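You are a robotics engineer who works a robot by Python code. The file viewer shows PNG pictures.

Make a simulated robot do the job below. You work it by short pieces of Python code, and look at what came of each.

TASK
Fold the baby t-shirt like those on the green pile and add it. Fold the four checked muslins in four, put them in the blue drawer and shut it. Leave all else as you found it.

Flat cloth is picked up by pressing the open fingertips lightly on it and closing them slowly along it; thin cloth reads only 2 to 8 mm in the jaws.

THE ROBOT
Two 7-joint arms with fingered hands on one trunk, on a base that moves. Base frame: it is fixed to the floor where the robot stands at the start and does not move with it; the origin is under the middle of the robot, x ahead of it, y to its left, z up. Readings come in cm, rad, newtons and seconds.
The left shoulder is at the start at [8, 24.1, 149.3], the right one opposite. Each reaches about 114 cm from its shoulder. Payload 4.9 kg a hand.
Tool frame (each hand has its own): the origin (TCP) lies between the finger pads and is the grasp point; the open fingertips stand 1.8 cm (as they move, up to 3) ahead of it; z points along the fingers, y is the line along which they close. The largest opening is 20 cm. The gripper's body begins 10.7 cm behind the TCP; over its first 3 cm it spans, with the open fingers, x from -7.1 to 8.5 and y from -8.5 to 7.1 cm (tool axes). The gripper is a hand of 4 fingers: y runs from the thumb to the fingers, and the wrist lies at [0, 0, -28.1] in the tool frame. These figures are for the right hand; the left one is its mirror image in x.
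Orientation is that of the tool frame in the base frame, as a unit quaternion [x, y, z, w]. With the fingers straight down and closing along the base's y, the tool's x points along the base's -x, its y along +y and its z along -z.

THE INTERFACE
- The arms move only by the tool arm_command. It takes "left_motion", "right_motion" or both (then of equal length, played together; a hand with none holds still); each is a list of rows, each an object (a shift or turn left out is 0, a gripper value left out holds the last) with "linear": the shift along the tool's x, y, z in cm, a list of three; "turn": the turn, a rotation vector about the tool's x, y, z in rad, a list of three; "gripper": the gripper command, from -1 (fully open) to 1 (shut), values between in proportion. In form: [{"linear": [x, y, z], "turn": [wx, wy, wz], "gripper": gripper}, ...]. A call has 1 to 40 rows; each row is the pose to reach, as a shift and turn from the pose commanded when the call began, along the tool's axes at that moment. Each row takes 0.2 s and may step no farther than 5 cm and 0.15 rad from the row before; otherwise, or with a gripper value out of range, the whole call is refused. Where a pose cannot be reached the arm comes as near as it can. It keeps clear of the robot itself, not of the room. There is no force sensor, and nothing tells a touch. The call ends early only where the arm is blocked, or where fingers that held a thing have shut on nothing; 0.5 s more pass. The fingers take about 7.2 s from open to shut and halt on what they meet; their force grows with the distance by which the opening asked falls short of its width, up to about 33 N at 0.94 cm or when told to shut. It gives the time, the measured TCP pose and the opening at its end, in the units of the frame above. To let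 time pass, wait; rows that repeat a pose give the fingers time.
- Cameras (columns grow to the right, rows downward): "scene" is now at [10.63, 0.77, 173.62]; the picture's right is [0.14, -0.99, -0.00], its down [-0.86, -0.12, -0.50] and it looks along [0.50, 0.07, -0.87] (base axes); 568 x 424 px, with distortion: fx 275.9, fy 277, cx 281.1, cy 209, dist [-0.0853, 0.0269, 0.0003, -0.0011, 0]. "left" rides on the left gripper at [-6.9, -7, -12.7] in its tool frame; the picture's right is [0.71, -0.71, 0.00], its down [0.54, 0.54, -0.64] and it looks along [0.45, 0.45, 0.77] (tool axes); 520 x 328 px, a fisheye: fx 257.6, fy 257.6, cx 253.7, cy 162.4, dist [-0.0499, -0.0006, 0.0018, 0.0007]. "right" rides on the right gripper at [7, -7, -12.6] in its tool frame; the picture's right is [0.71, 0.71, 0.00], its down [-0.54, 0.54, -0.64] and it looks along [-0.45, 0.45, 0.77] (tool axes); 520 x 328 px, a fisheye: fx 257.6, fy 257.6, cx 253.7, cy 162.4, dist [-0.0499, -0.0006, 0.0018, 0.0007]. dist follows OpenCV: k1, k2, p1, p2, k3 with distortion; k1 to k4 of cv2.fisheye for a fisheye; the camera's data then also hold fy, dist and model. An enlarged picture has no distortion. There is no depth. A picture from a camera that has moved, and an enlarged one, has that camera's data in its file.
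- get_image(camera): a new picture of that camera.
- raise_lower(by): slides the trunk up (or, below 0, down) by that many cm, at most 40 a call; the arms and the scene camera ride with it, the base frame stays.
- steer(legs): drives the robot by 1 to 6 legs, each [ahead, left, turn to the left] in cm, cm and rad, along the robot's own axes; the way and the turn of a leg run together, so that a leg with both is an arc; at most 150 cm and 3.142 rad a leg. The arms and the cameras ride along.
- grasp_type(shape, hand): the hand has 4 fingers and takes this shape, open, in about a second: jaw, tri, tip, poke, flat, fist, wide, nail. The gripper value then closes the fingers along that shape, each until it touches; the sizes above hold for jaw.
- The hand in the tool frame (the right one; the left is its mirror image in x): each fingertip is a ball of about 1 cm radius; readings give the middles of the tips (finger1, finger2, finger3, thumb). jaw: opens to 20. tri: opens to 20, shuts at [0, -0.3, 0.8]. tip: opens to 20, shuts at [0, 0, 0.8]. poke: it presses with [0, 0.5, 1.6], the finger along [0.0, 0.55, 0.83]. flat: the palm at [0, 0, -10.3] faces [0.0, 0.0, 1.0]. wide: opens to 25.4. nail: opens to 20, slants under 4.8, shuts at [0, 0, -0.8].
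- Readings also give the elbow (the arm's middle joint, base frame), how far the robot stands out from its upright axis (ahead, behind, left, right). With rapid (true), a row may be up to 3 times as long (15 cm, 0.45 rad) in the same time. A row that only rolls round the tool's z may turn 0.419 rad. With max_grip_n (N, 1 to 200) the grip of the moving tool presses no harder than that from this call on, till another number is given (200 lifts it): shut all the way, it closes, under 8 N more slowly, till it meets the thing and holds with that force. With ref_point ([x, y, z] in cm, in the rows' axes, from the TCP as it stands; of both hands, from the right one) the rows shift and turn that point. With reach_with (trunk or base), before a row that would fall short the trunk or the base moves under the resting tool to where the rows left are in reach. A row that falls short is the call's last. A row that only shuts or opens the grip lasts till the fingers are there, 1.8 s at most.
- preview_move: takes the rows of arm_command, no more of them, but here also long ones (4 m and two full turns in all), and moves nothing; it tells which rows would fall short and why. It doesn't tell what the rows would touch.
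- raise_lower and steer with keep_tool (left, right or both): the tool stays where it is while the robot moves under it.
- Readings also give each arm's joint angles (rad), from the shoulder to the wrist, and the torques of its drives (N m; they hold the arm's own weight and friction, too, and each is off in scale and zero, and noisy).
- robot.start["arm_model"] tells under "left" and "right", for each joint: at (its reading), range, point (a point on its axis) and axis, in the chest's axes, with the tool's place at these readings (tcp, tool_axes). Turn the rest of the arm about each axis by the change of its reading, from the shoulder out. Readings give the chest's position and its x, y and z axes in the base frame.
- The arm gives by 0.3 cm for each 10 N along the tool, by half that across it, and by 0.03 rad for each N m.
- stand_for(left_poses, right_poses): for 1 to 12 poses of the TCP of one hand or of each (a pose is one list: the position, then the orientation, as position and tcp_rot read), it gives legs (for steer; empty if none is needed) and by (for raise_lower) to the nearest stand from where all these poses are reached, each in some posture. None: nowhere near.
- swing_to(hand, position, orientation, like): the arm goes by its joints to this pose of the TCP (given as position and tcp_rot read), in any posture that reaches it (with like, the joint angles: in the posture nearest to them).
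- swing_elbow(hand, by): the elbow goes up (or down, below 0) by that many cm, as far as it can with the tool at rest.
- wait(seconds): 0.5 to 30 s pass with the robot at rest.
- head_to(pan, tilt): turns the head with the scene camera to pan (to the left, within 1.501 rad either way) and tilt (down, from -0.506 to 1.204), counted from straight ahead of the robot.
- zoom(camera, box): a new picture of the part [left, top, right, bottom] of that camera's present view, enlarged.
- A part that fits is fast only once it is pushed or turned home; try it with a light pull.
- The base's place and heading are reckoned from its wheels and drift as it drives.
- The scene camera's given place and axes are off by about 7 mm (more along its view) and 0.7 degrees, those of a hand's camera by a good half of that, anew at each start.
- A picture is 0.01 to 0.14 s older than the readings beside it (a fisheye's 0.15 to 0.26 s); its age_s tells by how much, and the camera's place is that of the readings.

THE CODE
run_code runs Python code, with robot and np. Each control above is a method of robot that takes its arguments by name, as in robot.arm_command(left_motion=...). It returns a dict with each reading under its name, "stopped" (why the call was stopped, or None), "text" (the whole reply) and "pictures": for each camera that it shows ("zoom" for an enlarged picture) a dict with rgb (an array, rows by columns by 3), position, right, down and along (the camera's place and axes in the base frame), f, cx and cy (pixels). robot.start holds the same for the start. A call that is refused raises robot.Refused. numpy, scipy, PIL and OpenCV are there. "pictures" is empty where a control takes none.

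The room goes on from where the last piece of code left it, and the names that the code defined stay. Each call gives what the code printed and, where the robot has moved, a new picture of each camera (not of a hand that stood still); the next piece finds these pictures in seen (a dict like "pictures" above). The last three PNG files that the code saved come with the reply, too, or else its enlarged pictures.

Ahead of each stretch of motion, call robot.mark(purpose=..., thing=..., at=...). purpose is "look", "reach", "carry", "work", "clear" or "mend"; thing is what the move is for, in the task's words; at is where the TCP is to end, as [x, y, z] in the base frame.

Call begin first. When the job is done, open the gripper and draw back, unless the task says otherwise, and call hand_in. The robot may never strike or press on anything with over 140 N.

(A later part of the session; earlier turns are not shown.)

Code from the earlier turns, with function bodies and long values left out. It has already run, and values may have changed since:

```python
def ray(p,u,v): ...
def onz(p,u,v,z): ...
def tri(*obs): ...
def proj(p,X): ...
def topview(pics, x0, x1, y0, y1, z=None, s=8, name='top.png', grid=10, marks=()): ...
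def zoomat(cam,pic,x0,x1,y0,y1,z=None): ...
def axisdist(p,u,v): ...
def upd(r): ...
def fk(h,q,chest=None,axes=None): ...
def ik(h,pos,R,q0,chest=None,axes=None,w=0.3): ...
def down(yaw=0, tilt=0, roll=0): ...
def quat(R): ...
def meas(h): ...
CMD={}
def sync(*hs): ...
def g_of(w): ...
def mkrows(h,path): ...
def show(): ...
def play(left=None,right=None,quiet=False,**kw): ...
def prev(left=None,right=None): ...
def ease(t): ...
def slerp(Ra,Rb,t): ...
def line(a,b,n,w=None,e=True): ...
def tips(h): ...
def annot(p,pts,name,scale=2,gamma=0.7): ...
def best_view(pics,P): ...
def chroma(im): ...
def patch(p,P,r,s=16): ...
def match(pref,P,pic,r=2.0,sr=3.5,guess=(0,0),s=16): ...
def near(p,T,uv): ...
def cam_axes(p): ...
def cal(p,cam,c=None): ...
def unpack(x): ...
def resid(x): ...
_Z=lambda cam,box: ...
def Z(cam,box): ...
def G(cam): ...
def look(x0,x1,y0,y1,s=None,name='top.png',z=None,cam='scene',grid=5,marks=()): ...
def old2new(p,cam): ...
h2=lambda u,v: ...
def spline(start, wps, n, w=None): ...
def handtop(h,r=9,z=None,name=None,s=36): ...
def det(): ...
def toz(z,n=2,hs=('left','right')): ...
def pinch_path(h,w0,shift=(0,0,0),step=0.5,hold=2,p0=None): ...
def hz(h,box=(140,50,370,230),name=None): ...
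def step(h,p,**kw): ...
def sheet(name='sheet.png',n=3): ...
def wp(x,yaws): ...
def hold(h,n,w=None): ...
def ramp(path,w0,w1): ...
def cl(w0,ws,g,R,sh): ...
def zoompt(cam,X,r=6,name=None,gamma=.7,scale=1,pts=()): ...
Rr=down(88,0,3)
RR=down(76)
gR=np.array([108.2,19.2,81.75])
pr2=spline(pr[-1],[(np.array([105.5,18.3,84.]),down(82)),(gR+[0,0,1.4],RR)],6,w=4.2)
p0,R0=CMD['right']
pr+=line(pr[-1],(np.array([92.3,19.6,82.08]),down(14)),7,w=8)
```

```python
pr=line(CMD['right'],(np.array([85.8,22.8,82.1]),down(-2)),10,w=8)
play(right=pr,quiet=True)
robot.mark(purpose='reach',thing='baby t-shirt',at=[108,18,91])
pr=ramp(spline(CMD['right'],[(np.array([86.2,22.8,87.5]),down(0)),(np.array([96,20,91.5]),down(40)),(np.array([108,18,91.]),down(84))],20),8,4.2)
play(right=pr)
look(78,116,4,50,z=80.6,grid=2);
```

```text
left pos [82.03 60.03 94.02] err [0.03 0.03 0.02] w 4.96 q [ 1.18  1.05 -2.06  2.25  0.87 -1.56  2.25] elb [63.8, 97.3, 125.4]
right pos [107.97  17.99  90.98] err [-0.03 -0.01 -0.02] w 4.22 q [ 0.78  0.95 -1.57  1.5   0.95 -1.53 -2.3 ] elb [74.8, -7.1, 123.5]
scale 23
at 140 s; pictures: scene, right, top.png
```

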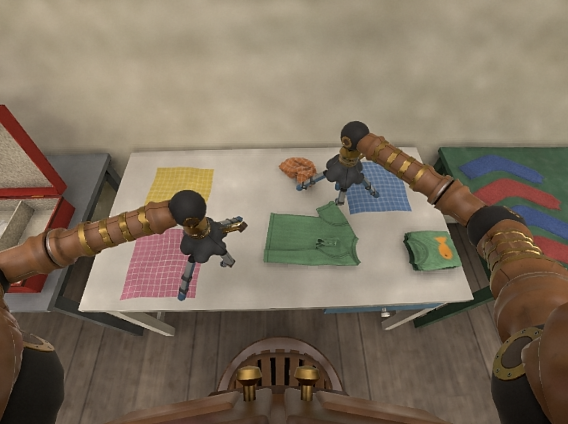

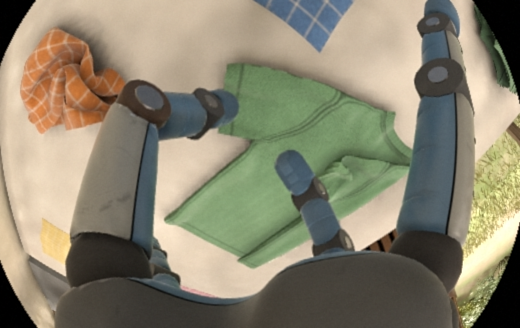

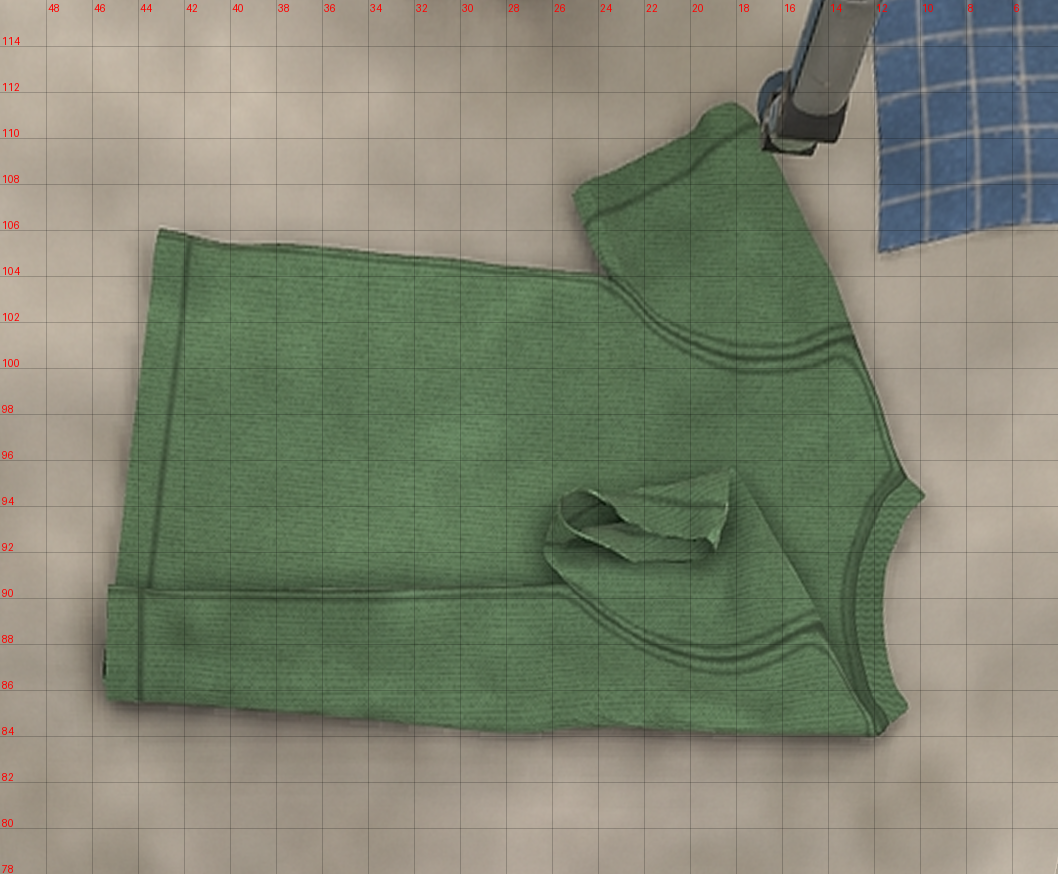

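```python
def close_rows(g,R,w0,shift,sink=0.2,step=0.4,hold=2):
    out=[]; w=w0; shift=np.array(shift,float); k=0
    while w-step>=1.35:
        w-=step; k+=1; f=min(1,(w0-w)/(w0-1.6))
        out.append((g+shift*f+[0,0,-sink*min(1,k/3)],R,w))
    out+=[(g+shift+[0,0,-sink],R,0.0)]*hold
    return out
RR=down(80); gR=np.array([108.1,20.6,81.72])
robot.mark(purpose='reach',thing='baby t-shirt',at=gR.tolist())
p=line(CMD['right'],(gR+[0,0,1.2],RR),8,w=4.4); p+=line(p[-1],(gR,RR),3,w=4.4)
p+=close_rows(gR,RR,4.4,1.9*RR[:,1])
ims=[]; step('right',p,max_grip_n=10); sheet(n=1)
```

```text
z 81.49 w 2.18 [-0.1   0.88  0.19] [-0.03 -1.21  0.39] [11.72 -0.07  0.57]
at 144 s; pictures: scene, right, sheet.png
```

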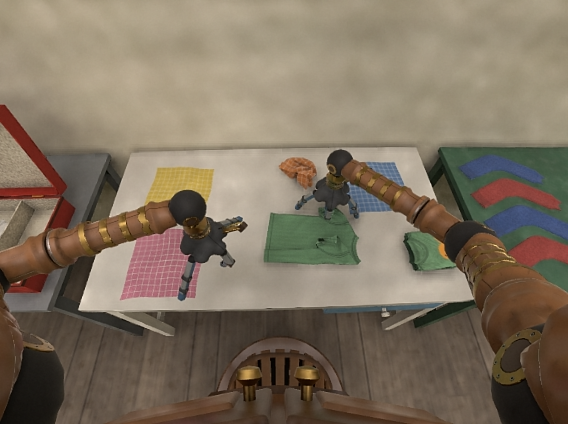

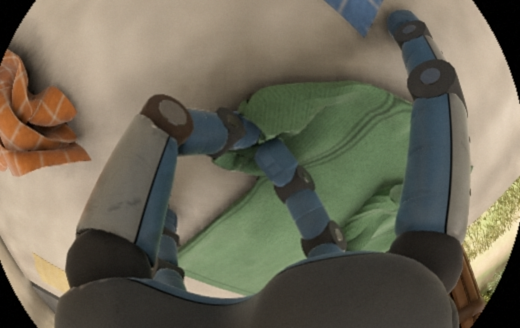

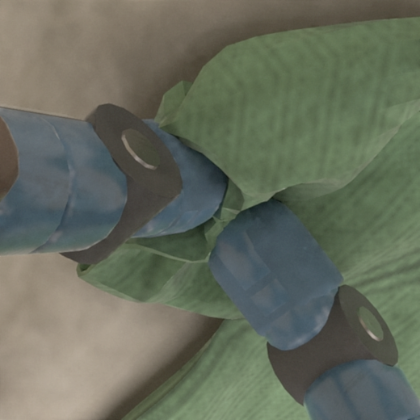

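```python
robot.mark(purpose='work',thing='baby t-shirt',at=[91.3,22,86])
pr=spline(CMD['right'],[(np.array([104.9,21.1,85.7]),down(81,0,0)),(np.array([99.3,21.4,88.6]),down(84,0,10)),(np.array([94,21.8,87.6]),down(87,0,25)),(np.array([91.3,22,86]),down(88,0,35))],16)
r=prev(right=pr)
if 'every row' in r['text']:
    play(right=pr); look(78,110,4,50,z=80.7,grid=2); hz('right',box=(100,40,420,260))
```

```text
every row is in reach
right fingertips at the last pose, as now bent (base frame): [[91.2, 10.3, 85.4], [90.7, 22.0, 85.3], [92.0, 33.6, 85.5], [92.5, 21.9, 86.3]]
left pos [82.02 60.02 94.02] err [0.02 0.02 0.02] w 4.96 q [ 1.18  1.05 -2.06  2.24  0.87 -1.56  2.25] elb [63.9, 97.3, 125.4]
right pos [91.27 21.94 85.9 ] err [-0.03 -0.06 -0.1 ] w 2.18 q [ 1.32  0.83 -2.35  2.1  -0.04 -1.26 -1.83] elb [56.3, -13.8, 116.9]
scale 23
at 148 s; pictures: scene, right, top.png, right.png
```

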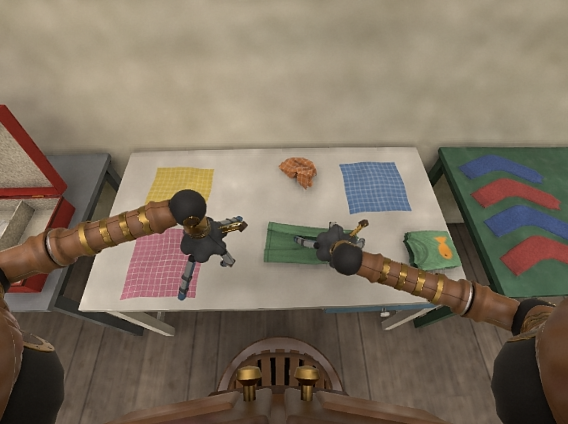

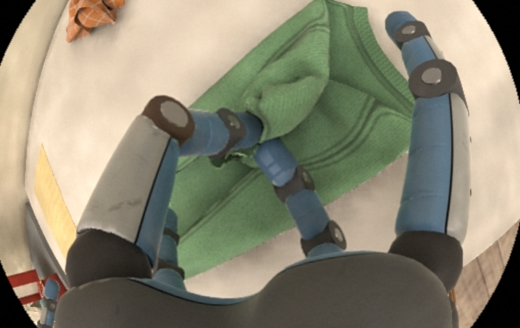

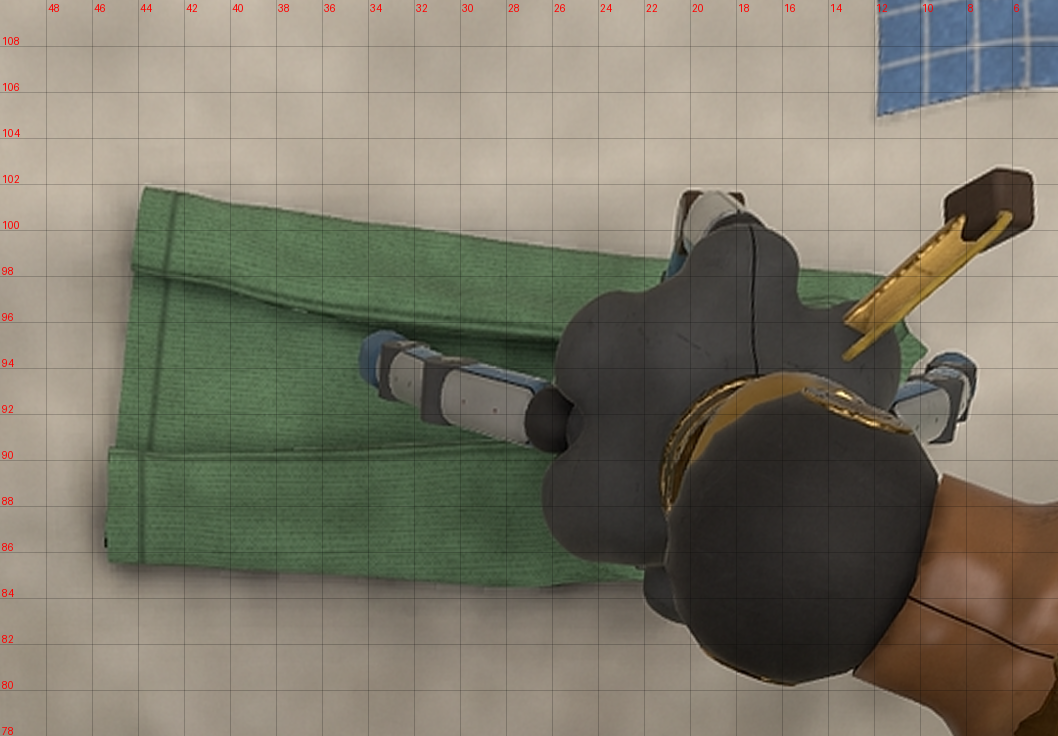

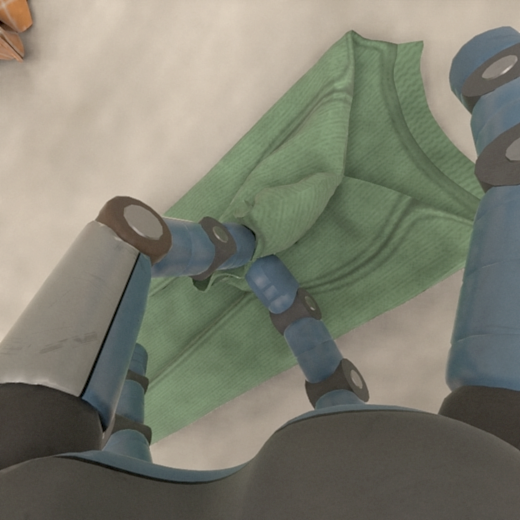

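```python
robot.mark(purpose='work',thing='baby t-shirt',at=[89.3,21.5,85.2])
pr=line(CMD['right'],(np.array([89.3,21.5,85.2]),down(88,0,35)),4)
p0,R0=pr[-1][:2]
play(right=pr,quiet=True)
robot.mark(purpose='clear',thing='baby t-shirt',at=[88,12,93])
pr=[(p0+[-0.1,0,0],R0,2.5),(p0+[-0.5,0,0.1],R0,3.2),(p0+[-0.9,0,0.4],R0,3.8),(p0+[-1.3,0,1.2],R0,4.2),(p0+[-1.6,0,2.5],R0,4.2),(p0+[-1.7,-0.3,4.3],down(88,0,31),4.2)]
play(right=pr,quiet=True); hz('right',box=(100,40,420,260)); look(78,110,4,50,z=80.7,grid=2);
```

```text
scale 23
at 151 s; pictures: scene, right, right.png, top.png
```

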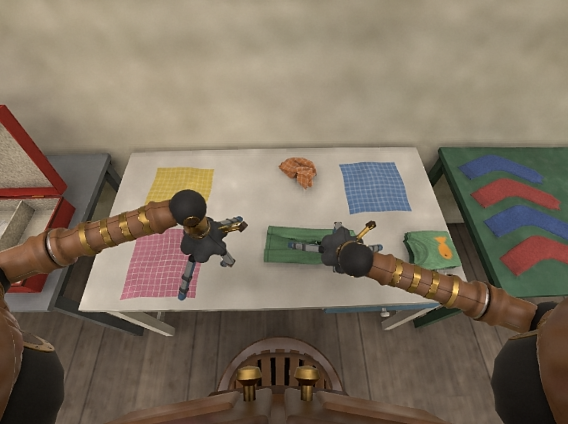

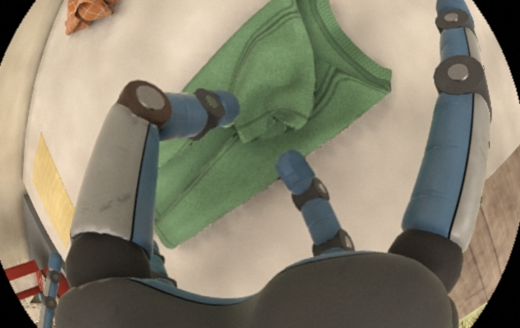

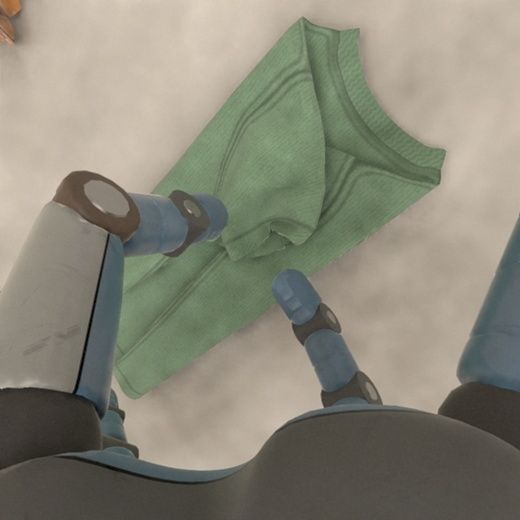

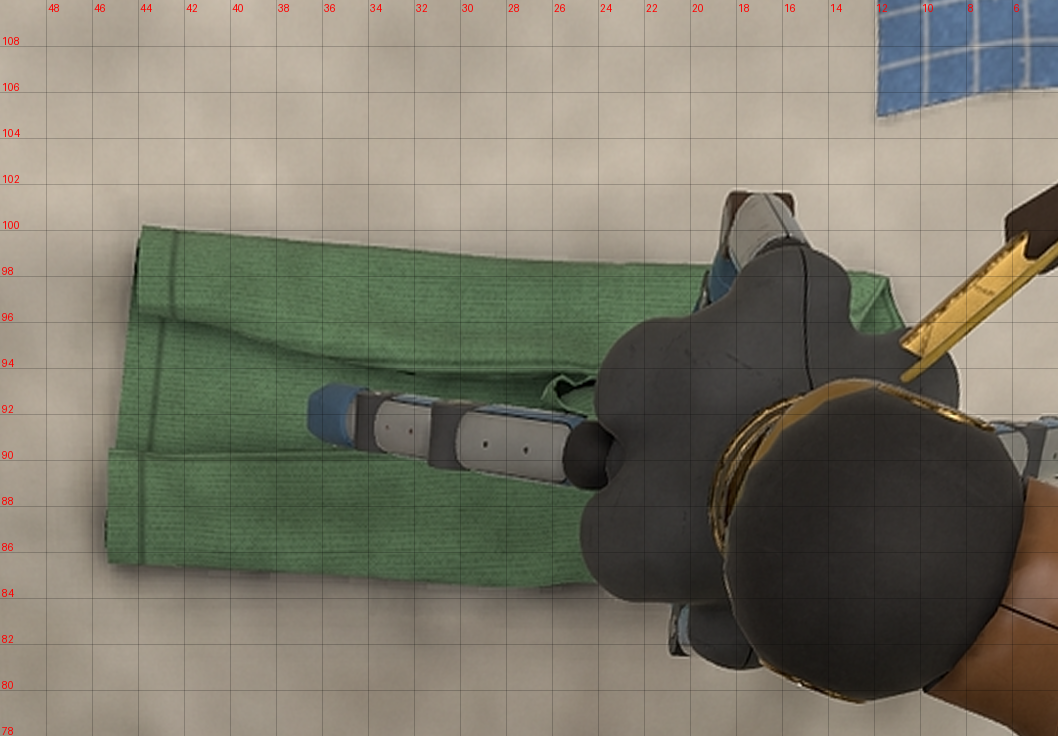

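```python
robot.mark(purpose='reach',thing='baby t-shirt',at=[90.4,13.6,86.5])
pr=spline(CMD['right'],[(np.array([89,17,90.5]),down(45,0,12)),(np.array([90.4,13.6,86.5]),down(-3,0,0))],17,w=4.6)
play(right=pr); handtop('right',r=12,z=80.5,s=34);
```

```text
left pos [82.02 60.04 94.01] err [0.02 0.04 0.01] w 4.96 q [ 1.18  1.05 -2.06  2.24  0.87 -1.56  2.25] elb [63.9, 97.3, 125.4]
right pos [90.43 13.63 86.47] err [ 0.03  0.03 -0.03] w 4.59 q [ 1.5   0.3  -1.7   1.92  0.31 -1.87 -1.23] elb [50.8, 3.2, 106.4]
at 155 s; pictures: scene, right, right.png
```

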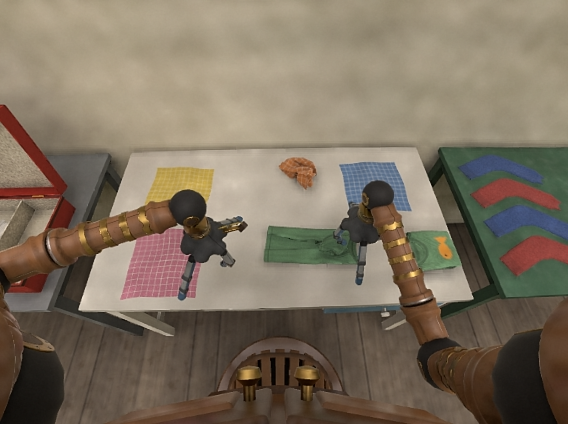

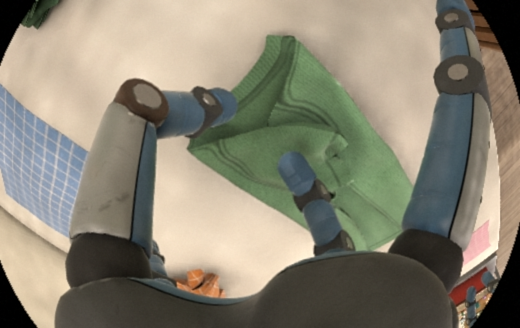

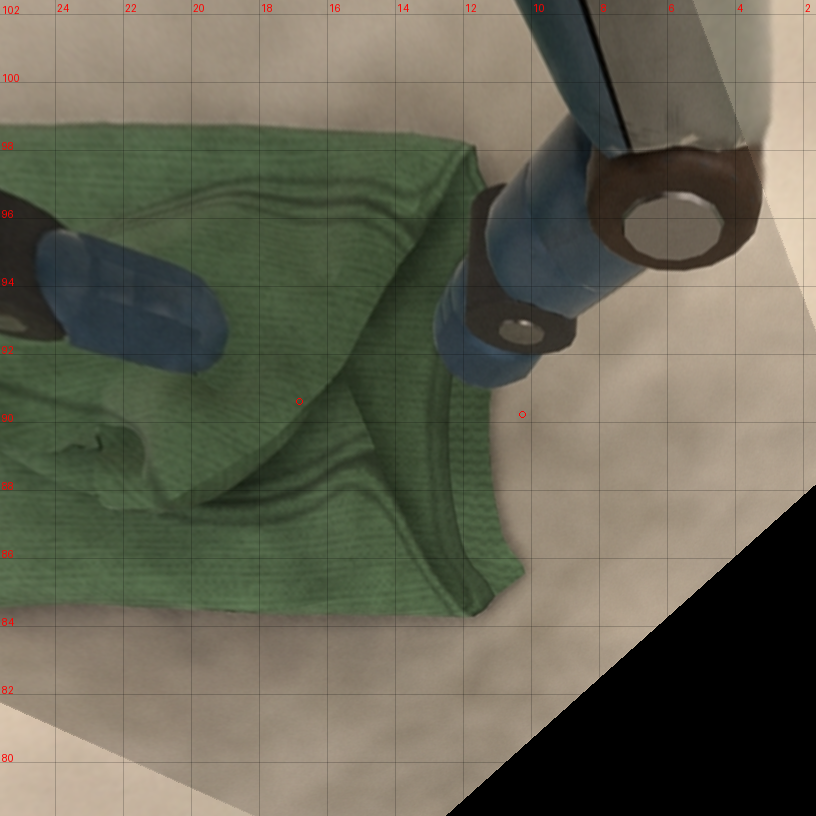

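```python
gR=np.array([90.6,13.75,81.85]); RR=down(-3,0,-5)
p=line(CMD['right'],(gR+[0,0,1.0],RR),5,w=4.6); p+=line(p[-1],(gR,RR),3,w=4.6)
ims=[]; step('right',p,max_grip_n=10)
c=close_rows(gR,RR,4.6,[0.1,2.0,0],sink=0.15)
c=[(q,down(-3,0,-5-4*min(1,(i+1)/6)),w) for i,(q,R,w) in enumerate(c)]
step('right',c[:3]); step('right',c[3:]); sheet()
```

```text
z 82.14 w 4.7 [-0.02  3.32  0.73] [ 0.   -3.2   0.84] [14.61 -0.02 -1.4 ]
z 81.71 w 4.0 [0.01 1.79 0.18] [-0.05 -2.04  0.34] [13.06 -0.01 -0.05]
z 81.67 w 2.48 [0.01 0.98 0.1 ] [ 0.01 -1.45  0.26] [11.53  0.08  0.55]
at 160 s; pictures: scene, right, sheet.png
```

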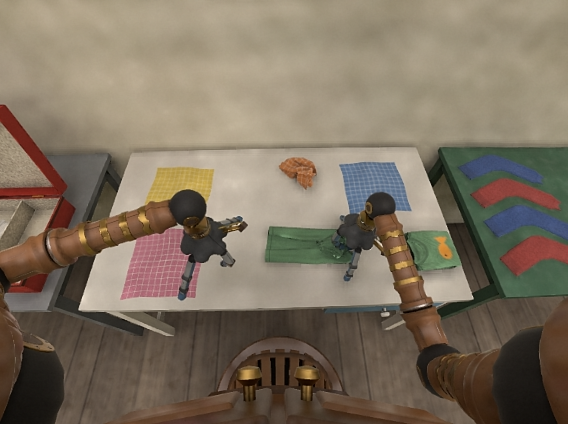

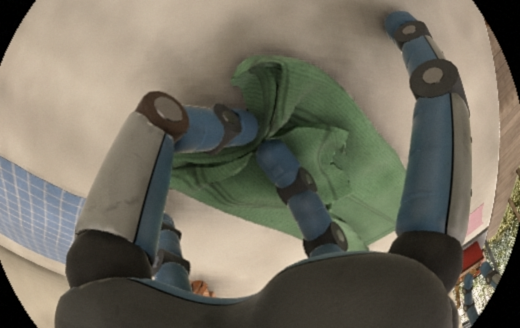

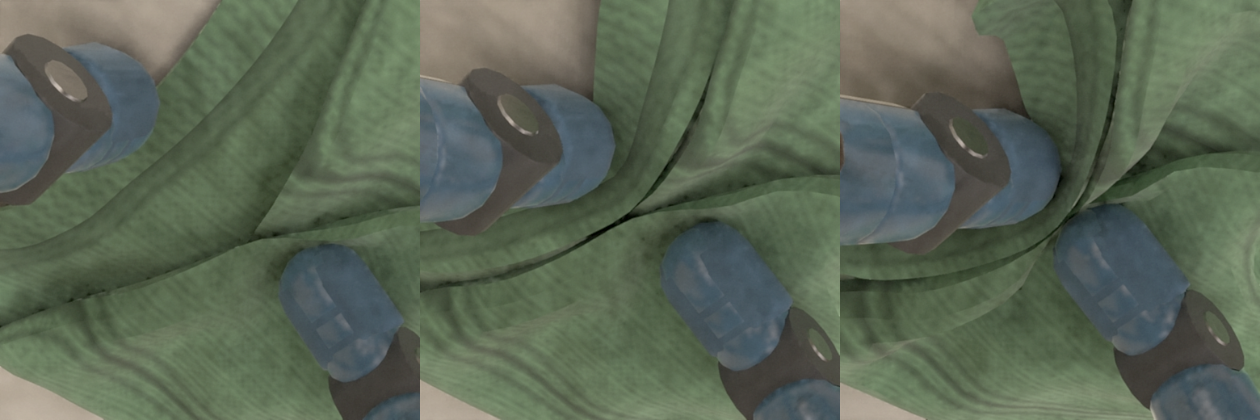

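```python
robot.mark(purpose='work',thing='baby t-shirt',at=[92,38.6,85.7])
pr=spline(CMD['right'],[(np.array([90.8,17.5,86.3]),down(-3,0,-9)),(np.array([91,22,89.6]),down(-3,0,-2)),(np.array([91.4,27.7,90.6]),down(-3,0,10)),(np.array([91.8,34,88.8]),down(-3,0,25)),(np.array([92,38.4,85.7]),down(-3,0,35))],20)
pl=line(CMD['left'],(np.array([82,82,98.]),down(-50)),14)
r=prev(left=pl+[pl[-1]]*6,right=pr)
if 'every row' in r['text']:
    play(left=pl,right=pr); look(78,110,14,54,z=81.5,grid=2); hz('right',box=(100,20,420,260))
```

```text
every row is in reach
left fingertips at the last pose, as now bent (base frame): [[91.2, 70.9, 99.2], [84.7, 84.2, 97.3], [72.6, 93.1, 99.4], [79.3, 79.7, 97.2]]
right fingertips at the last pose, as now bent (base frame): [[80.5, 38.6, 85.2], [92.0, 39.1, 85.0], [104.3, 37.5, 85.3], [91.9, 37.1, 86.2]]
left pos [81.97 81.96 98.01] err [-0.03 -0.04  0.01] w 4.96 q [ 1.53  1.4  -2.08  2.22  1.1  -1.29  1.5 ] elb [51.5, 107.2, 139.6]
right pos [91.99 38.4  85.64] err [-0.01  0.   -0.06] w 1.33 q [ 0.1   0.88 -1.66  1.33  0.79 -1.95 -0.18] elb [80.3, 16.3, 120.4]
scale 27
at 165 s; pictures: scene, right, left, top.png, right.png
```

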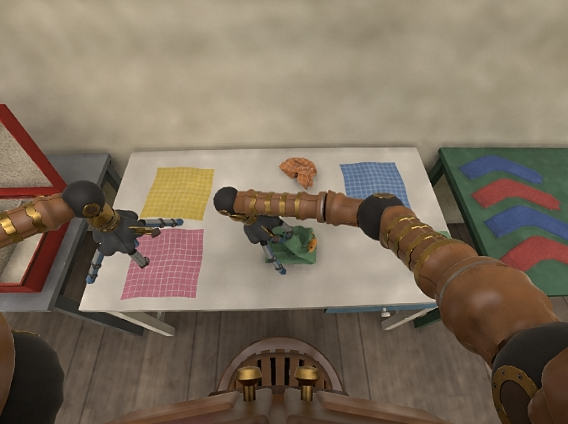

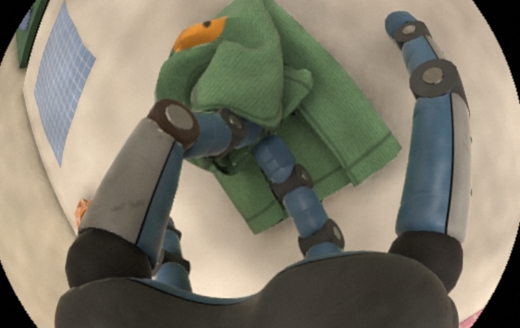

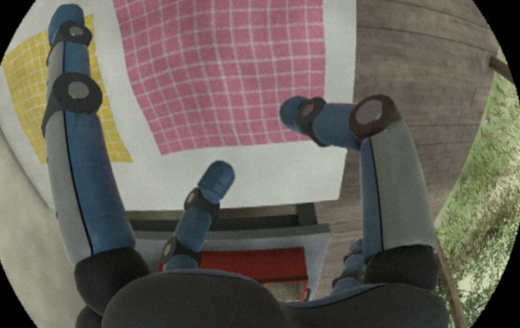

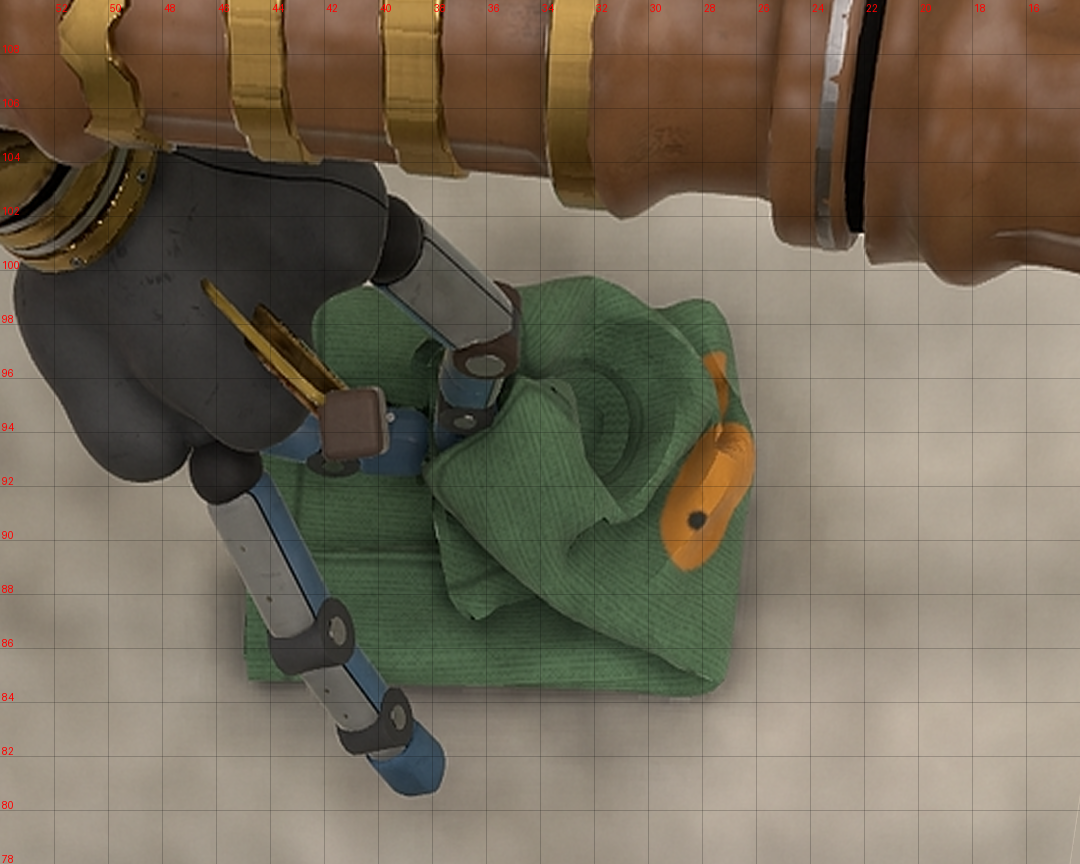

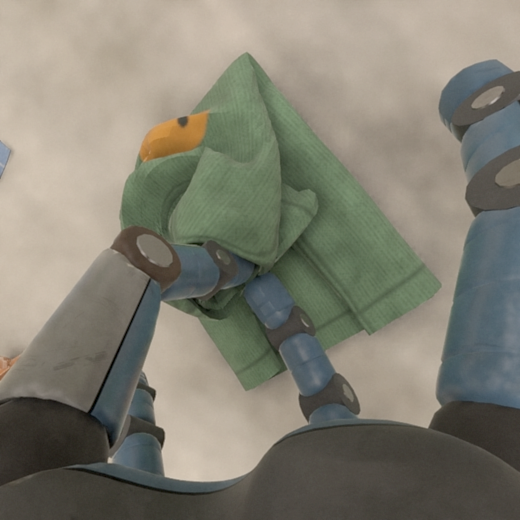

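```python
robot.mark(purpose='clear',thing='baby t-shirt',at=[93,22,94])
p0,R0=CMD['right']
pr=[(p0+[0,0.4,0],R0,2.5),(p0+[0,1.0,0.0],R0,3.1),(p0+[0,1.6,0.2],R0,3.7),(p0+[0,2.2,0.8],R0,4.2),(p0+[0,2.7,2.0],R0,4.6)]
pr+=ramp(spline(pr[-1],[(np.array([92,40.5,92.5]),down(5,0,25)),(np.array([94,28,96.]),down(45,0,5)),(np.array([96,12,95.]),down(85,0,0))],20),4.6,6)
play(right=pr); look(78,110,14,54,z=81.5,grid=2,name='top.png'); zr_=zoompt('right',[92,36,82],r=13,scale=2,name='a2.png'); zs_=zoompt('scene',[92,36,82],r=14,scale=2,name='a1.png')
```

```text
left pos [81.99 81.91 98.02] err [-0.01 -0.09  0.02] w 4.96 q [ 1.53  1.4  -2.08  2.21  1.1  -1.28  1.49] elb [51.4, 107.2, 139.6]
right pos [95.98 11.97 94.92] err [-0.02 -0.03 -0.08] w 6.1 q [ 0.94  1.47 -2.11  1.92  1.26 -1.11 -1.98] elb [74.8, -18.2, 142.7]
scale 27
at 171 s; pictures: scene, right, top.png, a2.png, a1.png
```

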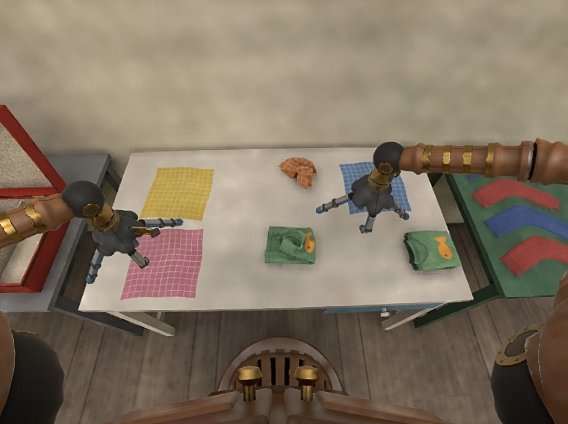

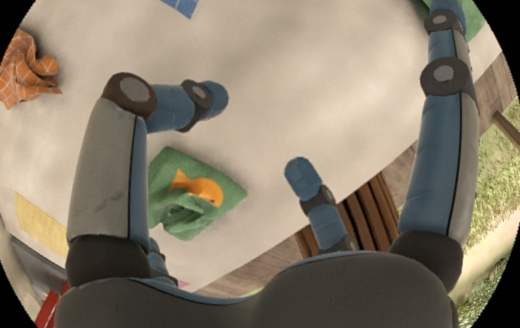

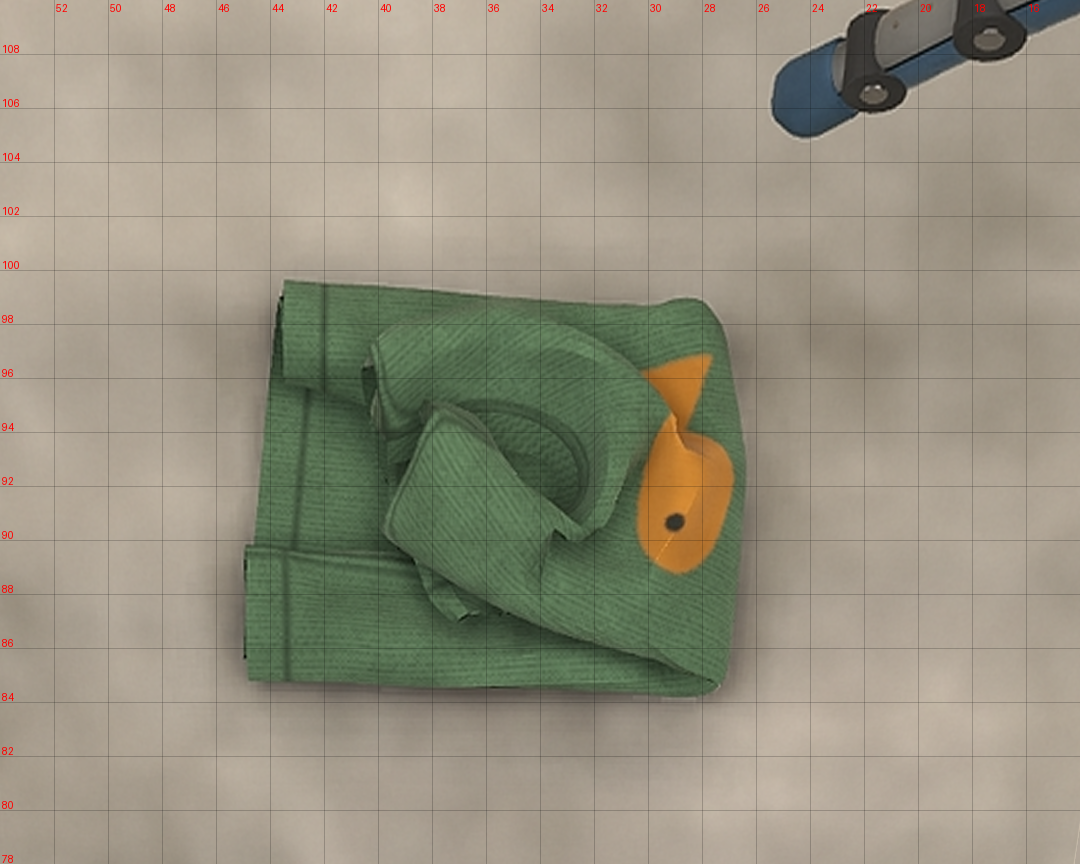

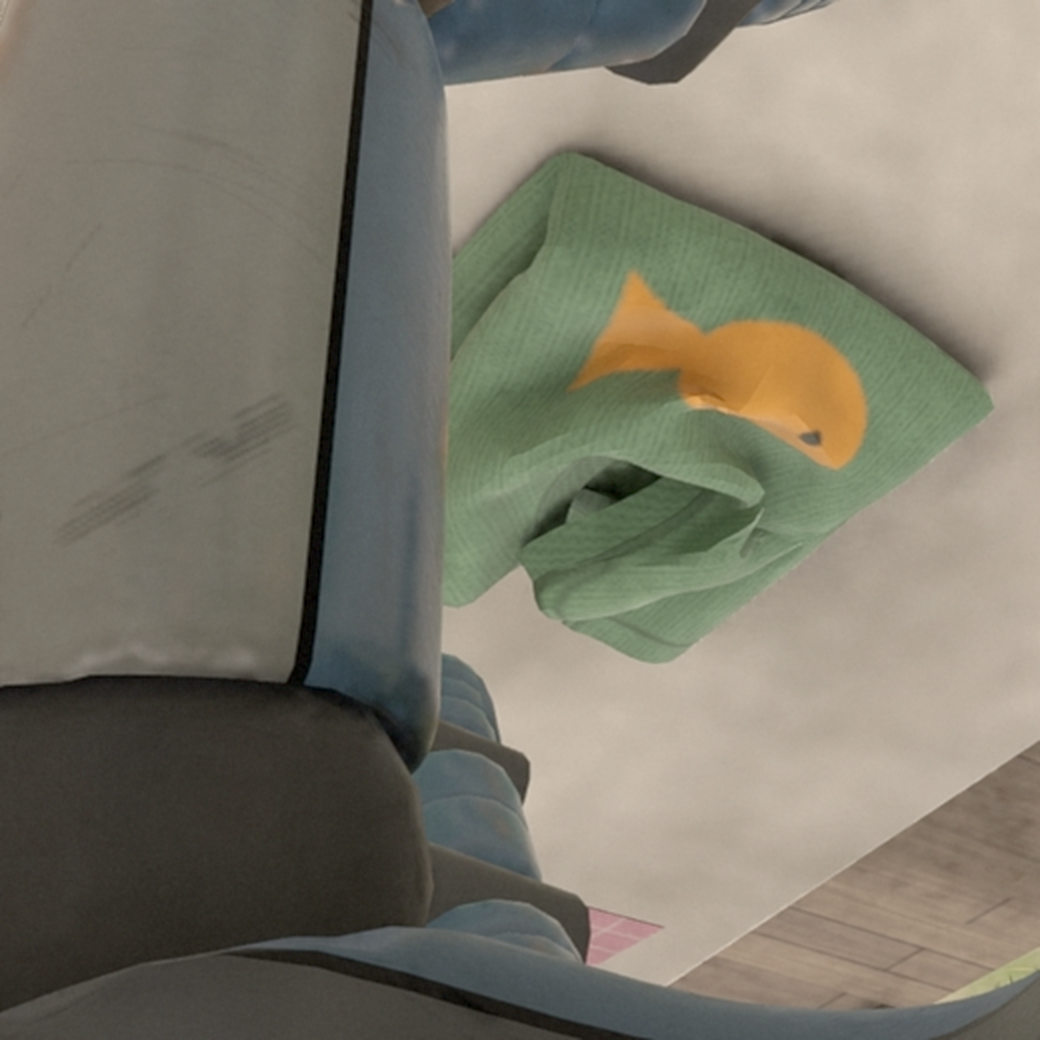

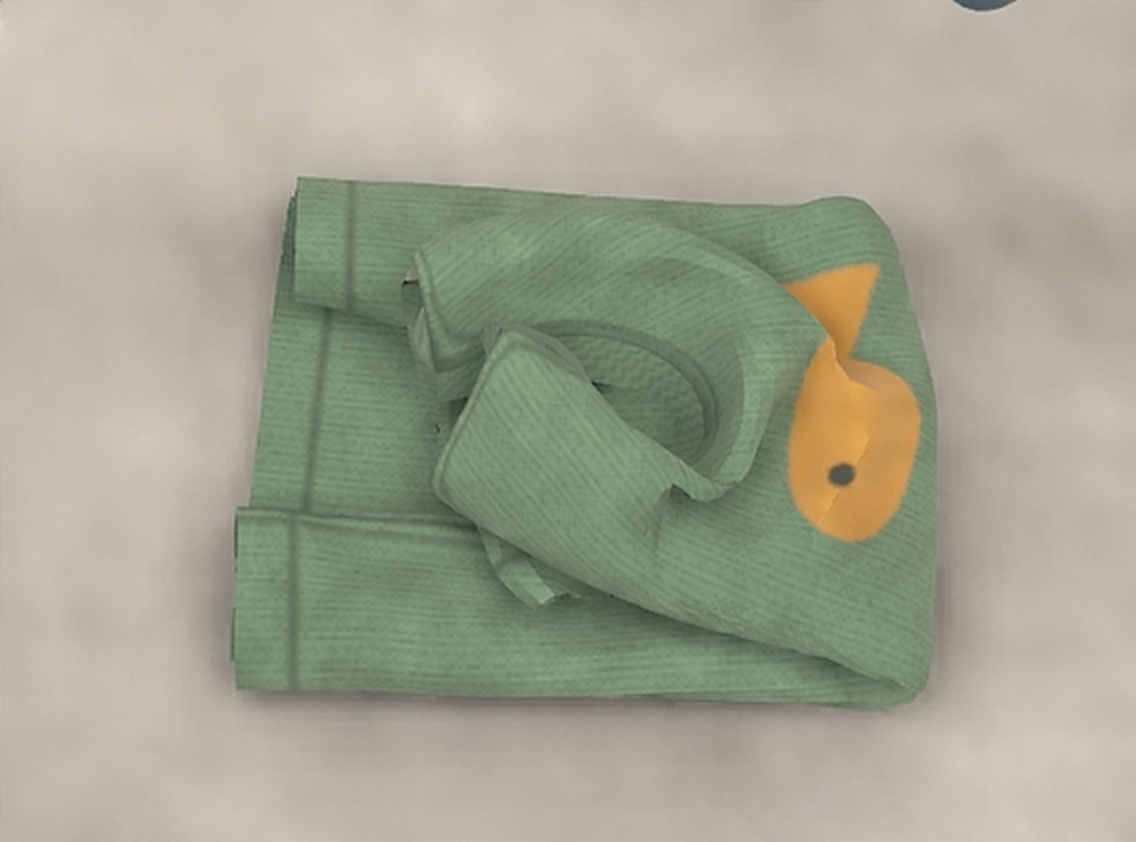

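```python
for n,a,b in [('near corner',(497,330),(545,612)),('near neck pt',(585,375),(523,553)),('ridge end',(712,498),(762,497)),('eye',(841,474),(810,437)),('tail corner',(879,264),(633,272)),('neckline far',(600,330),(560,480)),('far shoulder',(438,370),(470,598)),('far corner',(418,255),(445,600))]:
    print(n,tri((zs_,*h2(*a)),(zr_,*h2(*b))))
pL=G('left'); print(proj(pL,[[92,37,84]]))
zl_=Z('left',[0,0,160,120]); annot(zl_,[],'left.png',scale=2)
```

```text
near corner (array([92.38, 38.02, 86.27]), [0.17, 0.17])
near neck pt (array([92.84, 36.31, 85.12]), [1.05, 1.05])
ridge end (array([88.93, 32.56, 83.76]), [0.06, 0.06])
eye (array([89.47, 29.25, 84.02]), [0.06, 0.06])
tail corner (array([95.93, 27.78, 83.16]), [0.06, 0.06])
neckline far (array([93.75, 35.36, 83.85]), [0.03, 0.03])
far shoulder (array([93.03, 40.  , 84.75]), [0.88, 0.88])
far corner (array([94.69, 40.01, 85.84]), [0.23, 0.23])
[[ 140.18 -199.45]]
at 171 s; pictures: left.png
```

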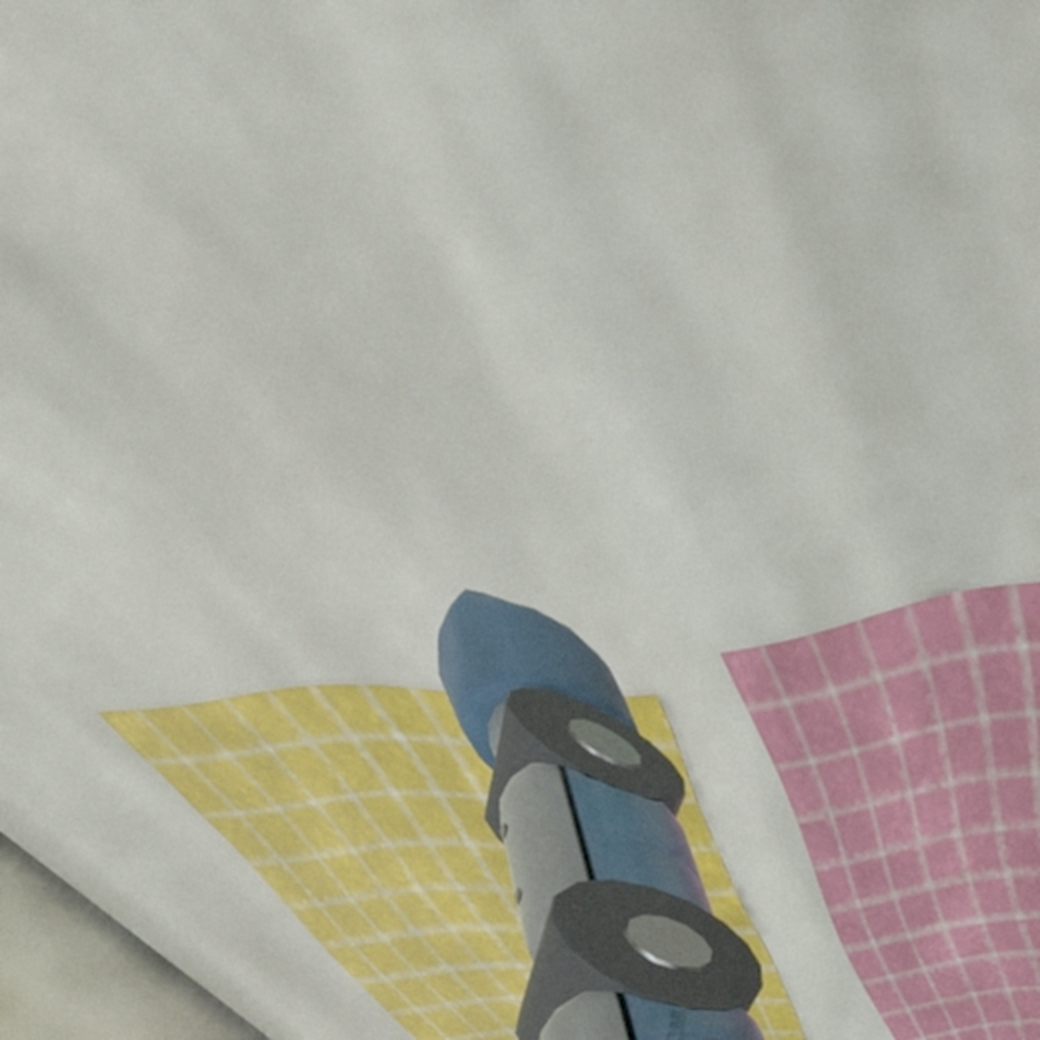

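```python
robot.mark(purpose='mend',thing='baby t-shirt',at=[93,32.5,90.5])
pr=ramp(line(CMD['right'],(np.array([93,32.5,90.5]),down(100)),12),6,1.5)
play(right=pr); zr2=zoompt('right',[92,36,84],r=8,scale=2,name='a2.png')
```

```text
left pos [81.98 81.95 98.02] err [-0.02 -0.05  0.02] w 4.96 q [ 1.53  1.4  -2.08  2.22  1.1  -1.28  1.5 ] elb [51.4, 107.2, 139.6]
right pos [92.95 32.5  90.45] err [-0.05  0.   -0.05] w 1.78 q [ 0.56  1.33 -2.09  1.85  1.16 -1.16 -1.87] elb [84.2, -4.2, 136.6]
at 174 s; pictures: scene, right, a2.png
```

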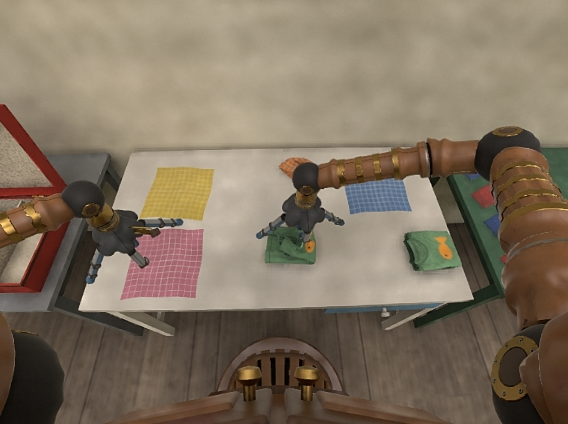

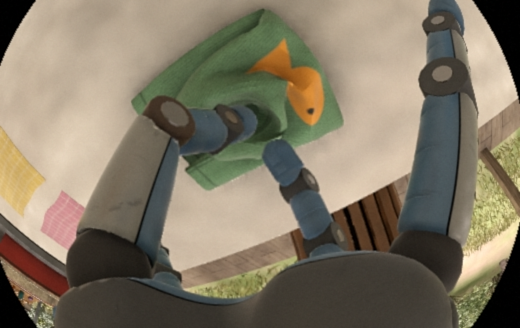

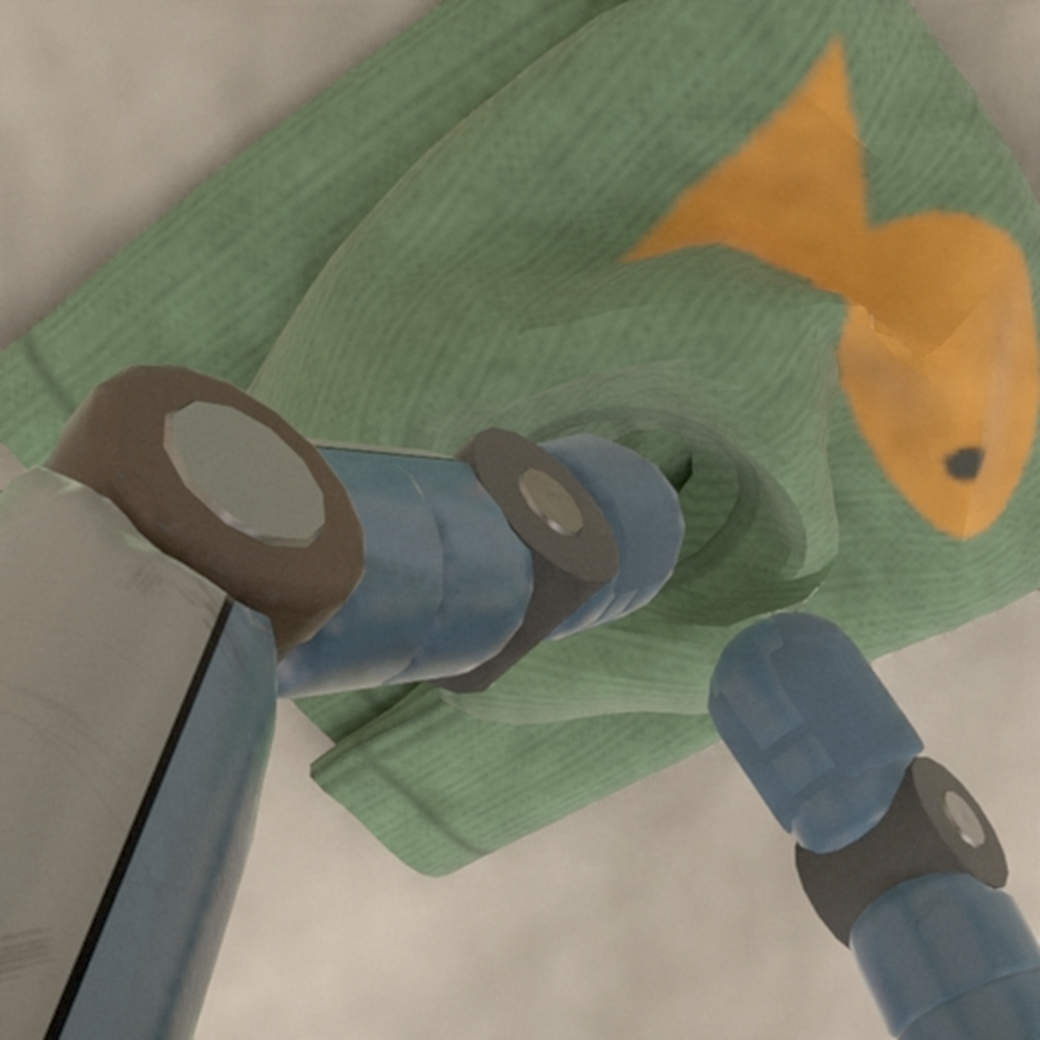

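```python
robot.mark(purpose='mend',thing='baby t-shirt',at=[92.2,42,83.8])
pr=line(CMD['right'],(np.array([92.1,33.6,84.3]),down(98)),6,w=1.5)
pr+=ramp(line(pr[-1],(np.array([91.9,37.3,84.2]),down(92)),8),1.5,5.2)
play(right=pr); zr2=zoompt('right',[92,38,83],r=9,scale=2,name='a2.png'); look(78,106,22,50,z=82,grid=2);
```

```text
left pos [81.99 81.97 98.  ] err [-0.01 -0.03  0.  ] w 4.96 q [ 1.53  1.4  -2.08  2.22  1.1  -1.28  1.5 ] elb [51.4, 107.2, 139.5]
right pos [91.84 37.35 84.21] err [-0.06  0.05  0.01] w 5.25 q [ 0.45  1.2  -2.09  1.72  1.08 -1.15 -1.7 ] elb [84.3, 0.9, 131.1]
scale 32
at 177 s; pictures: scene, right, a2.png, top.png
```

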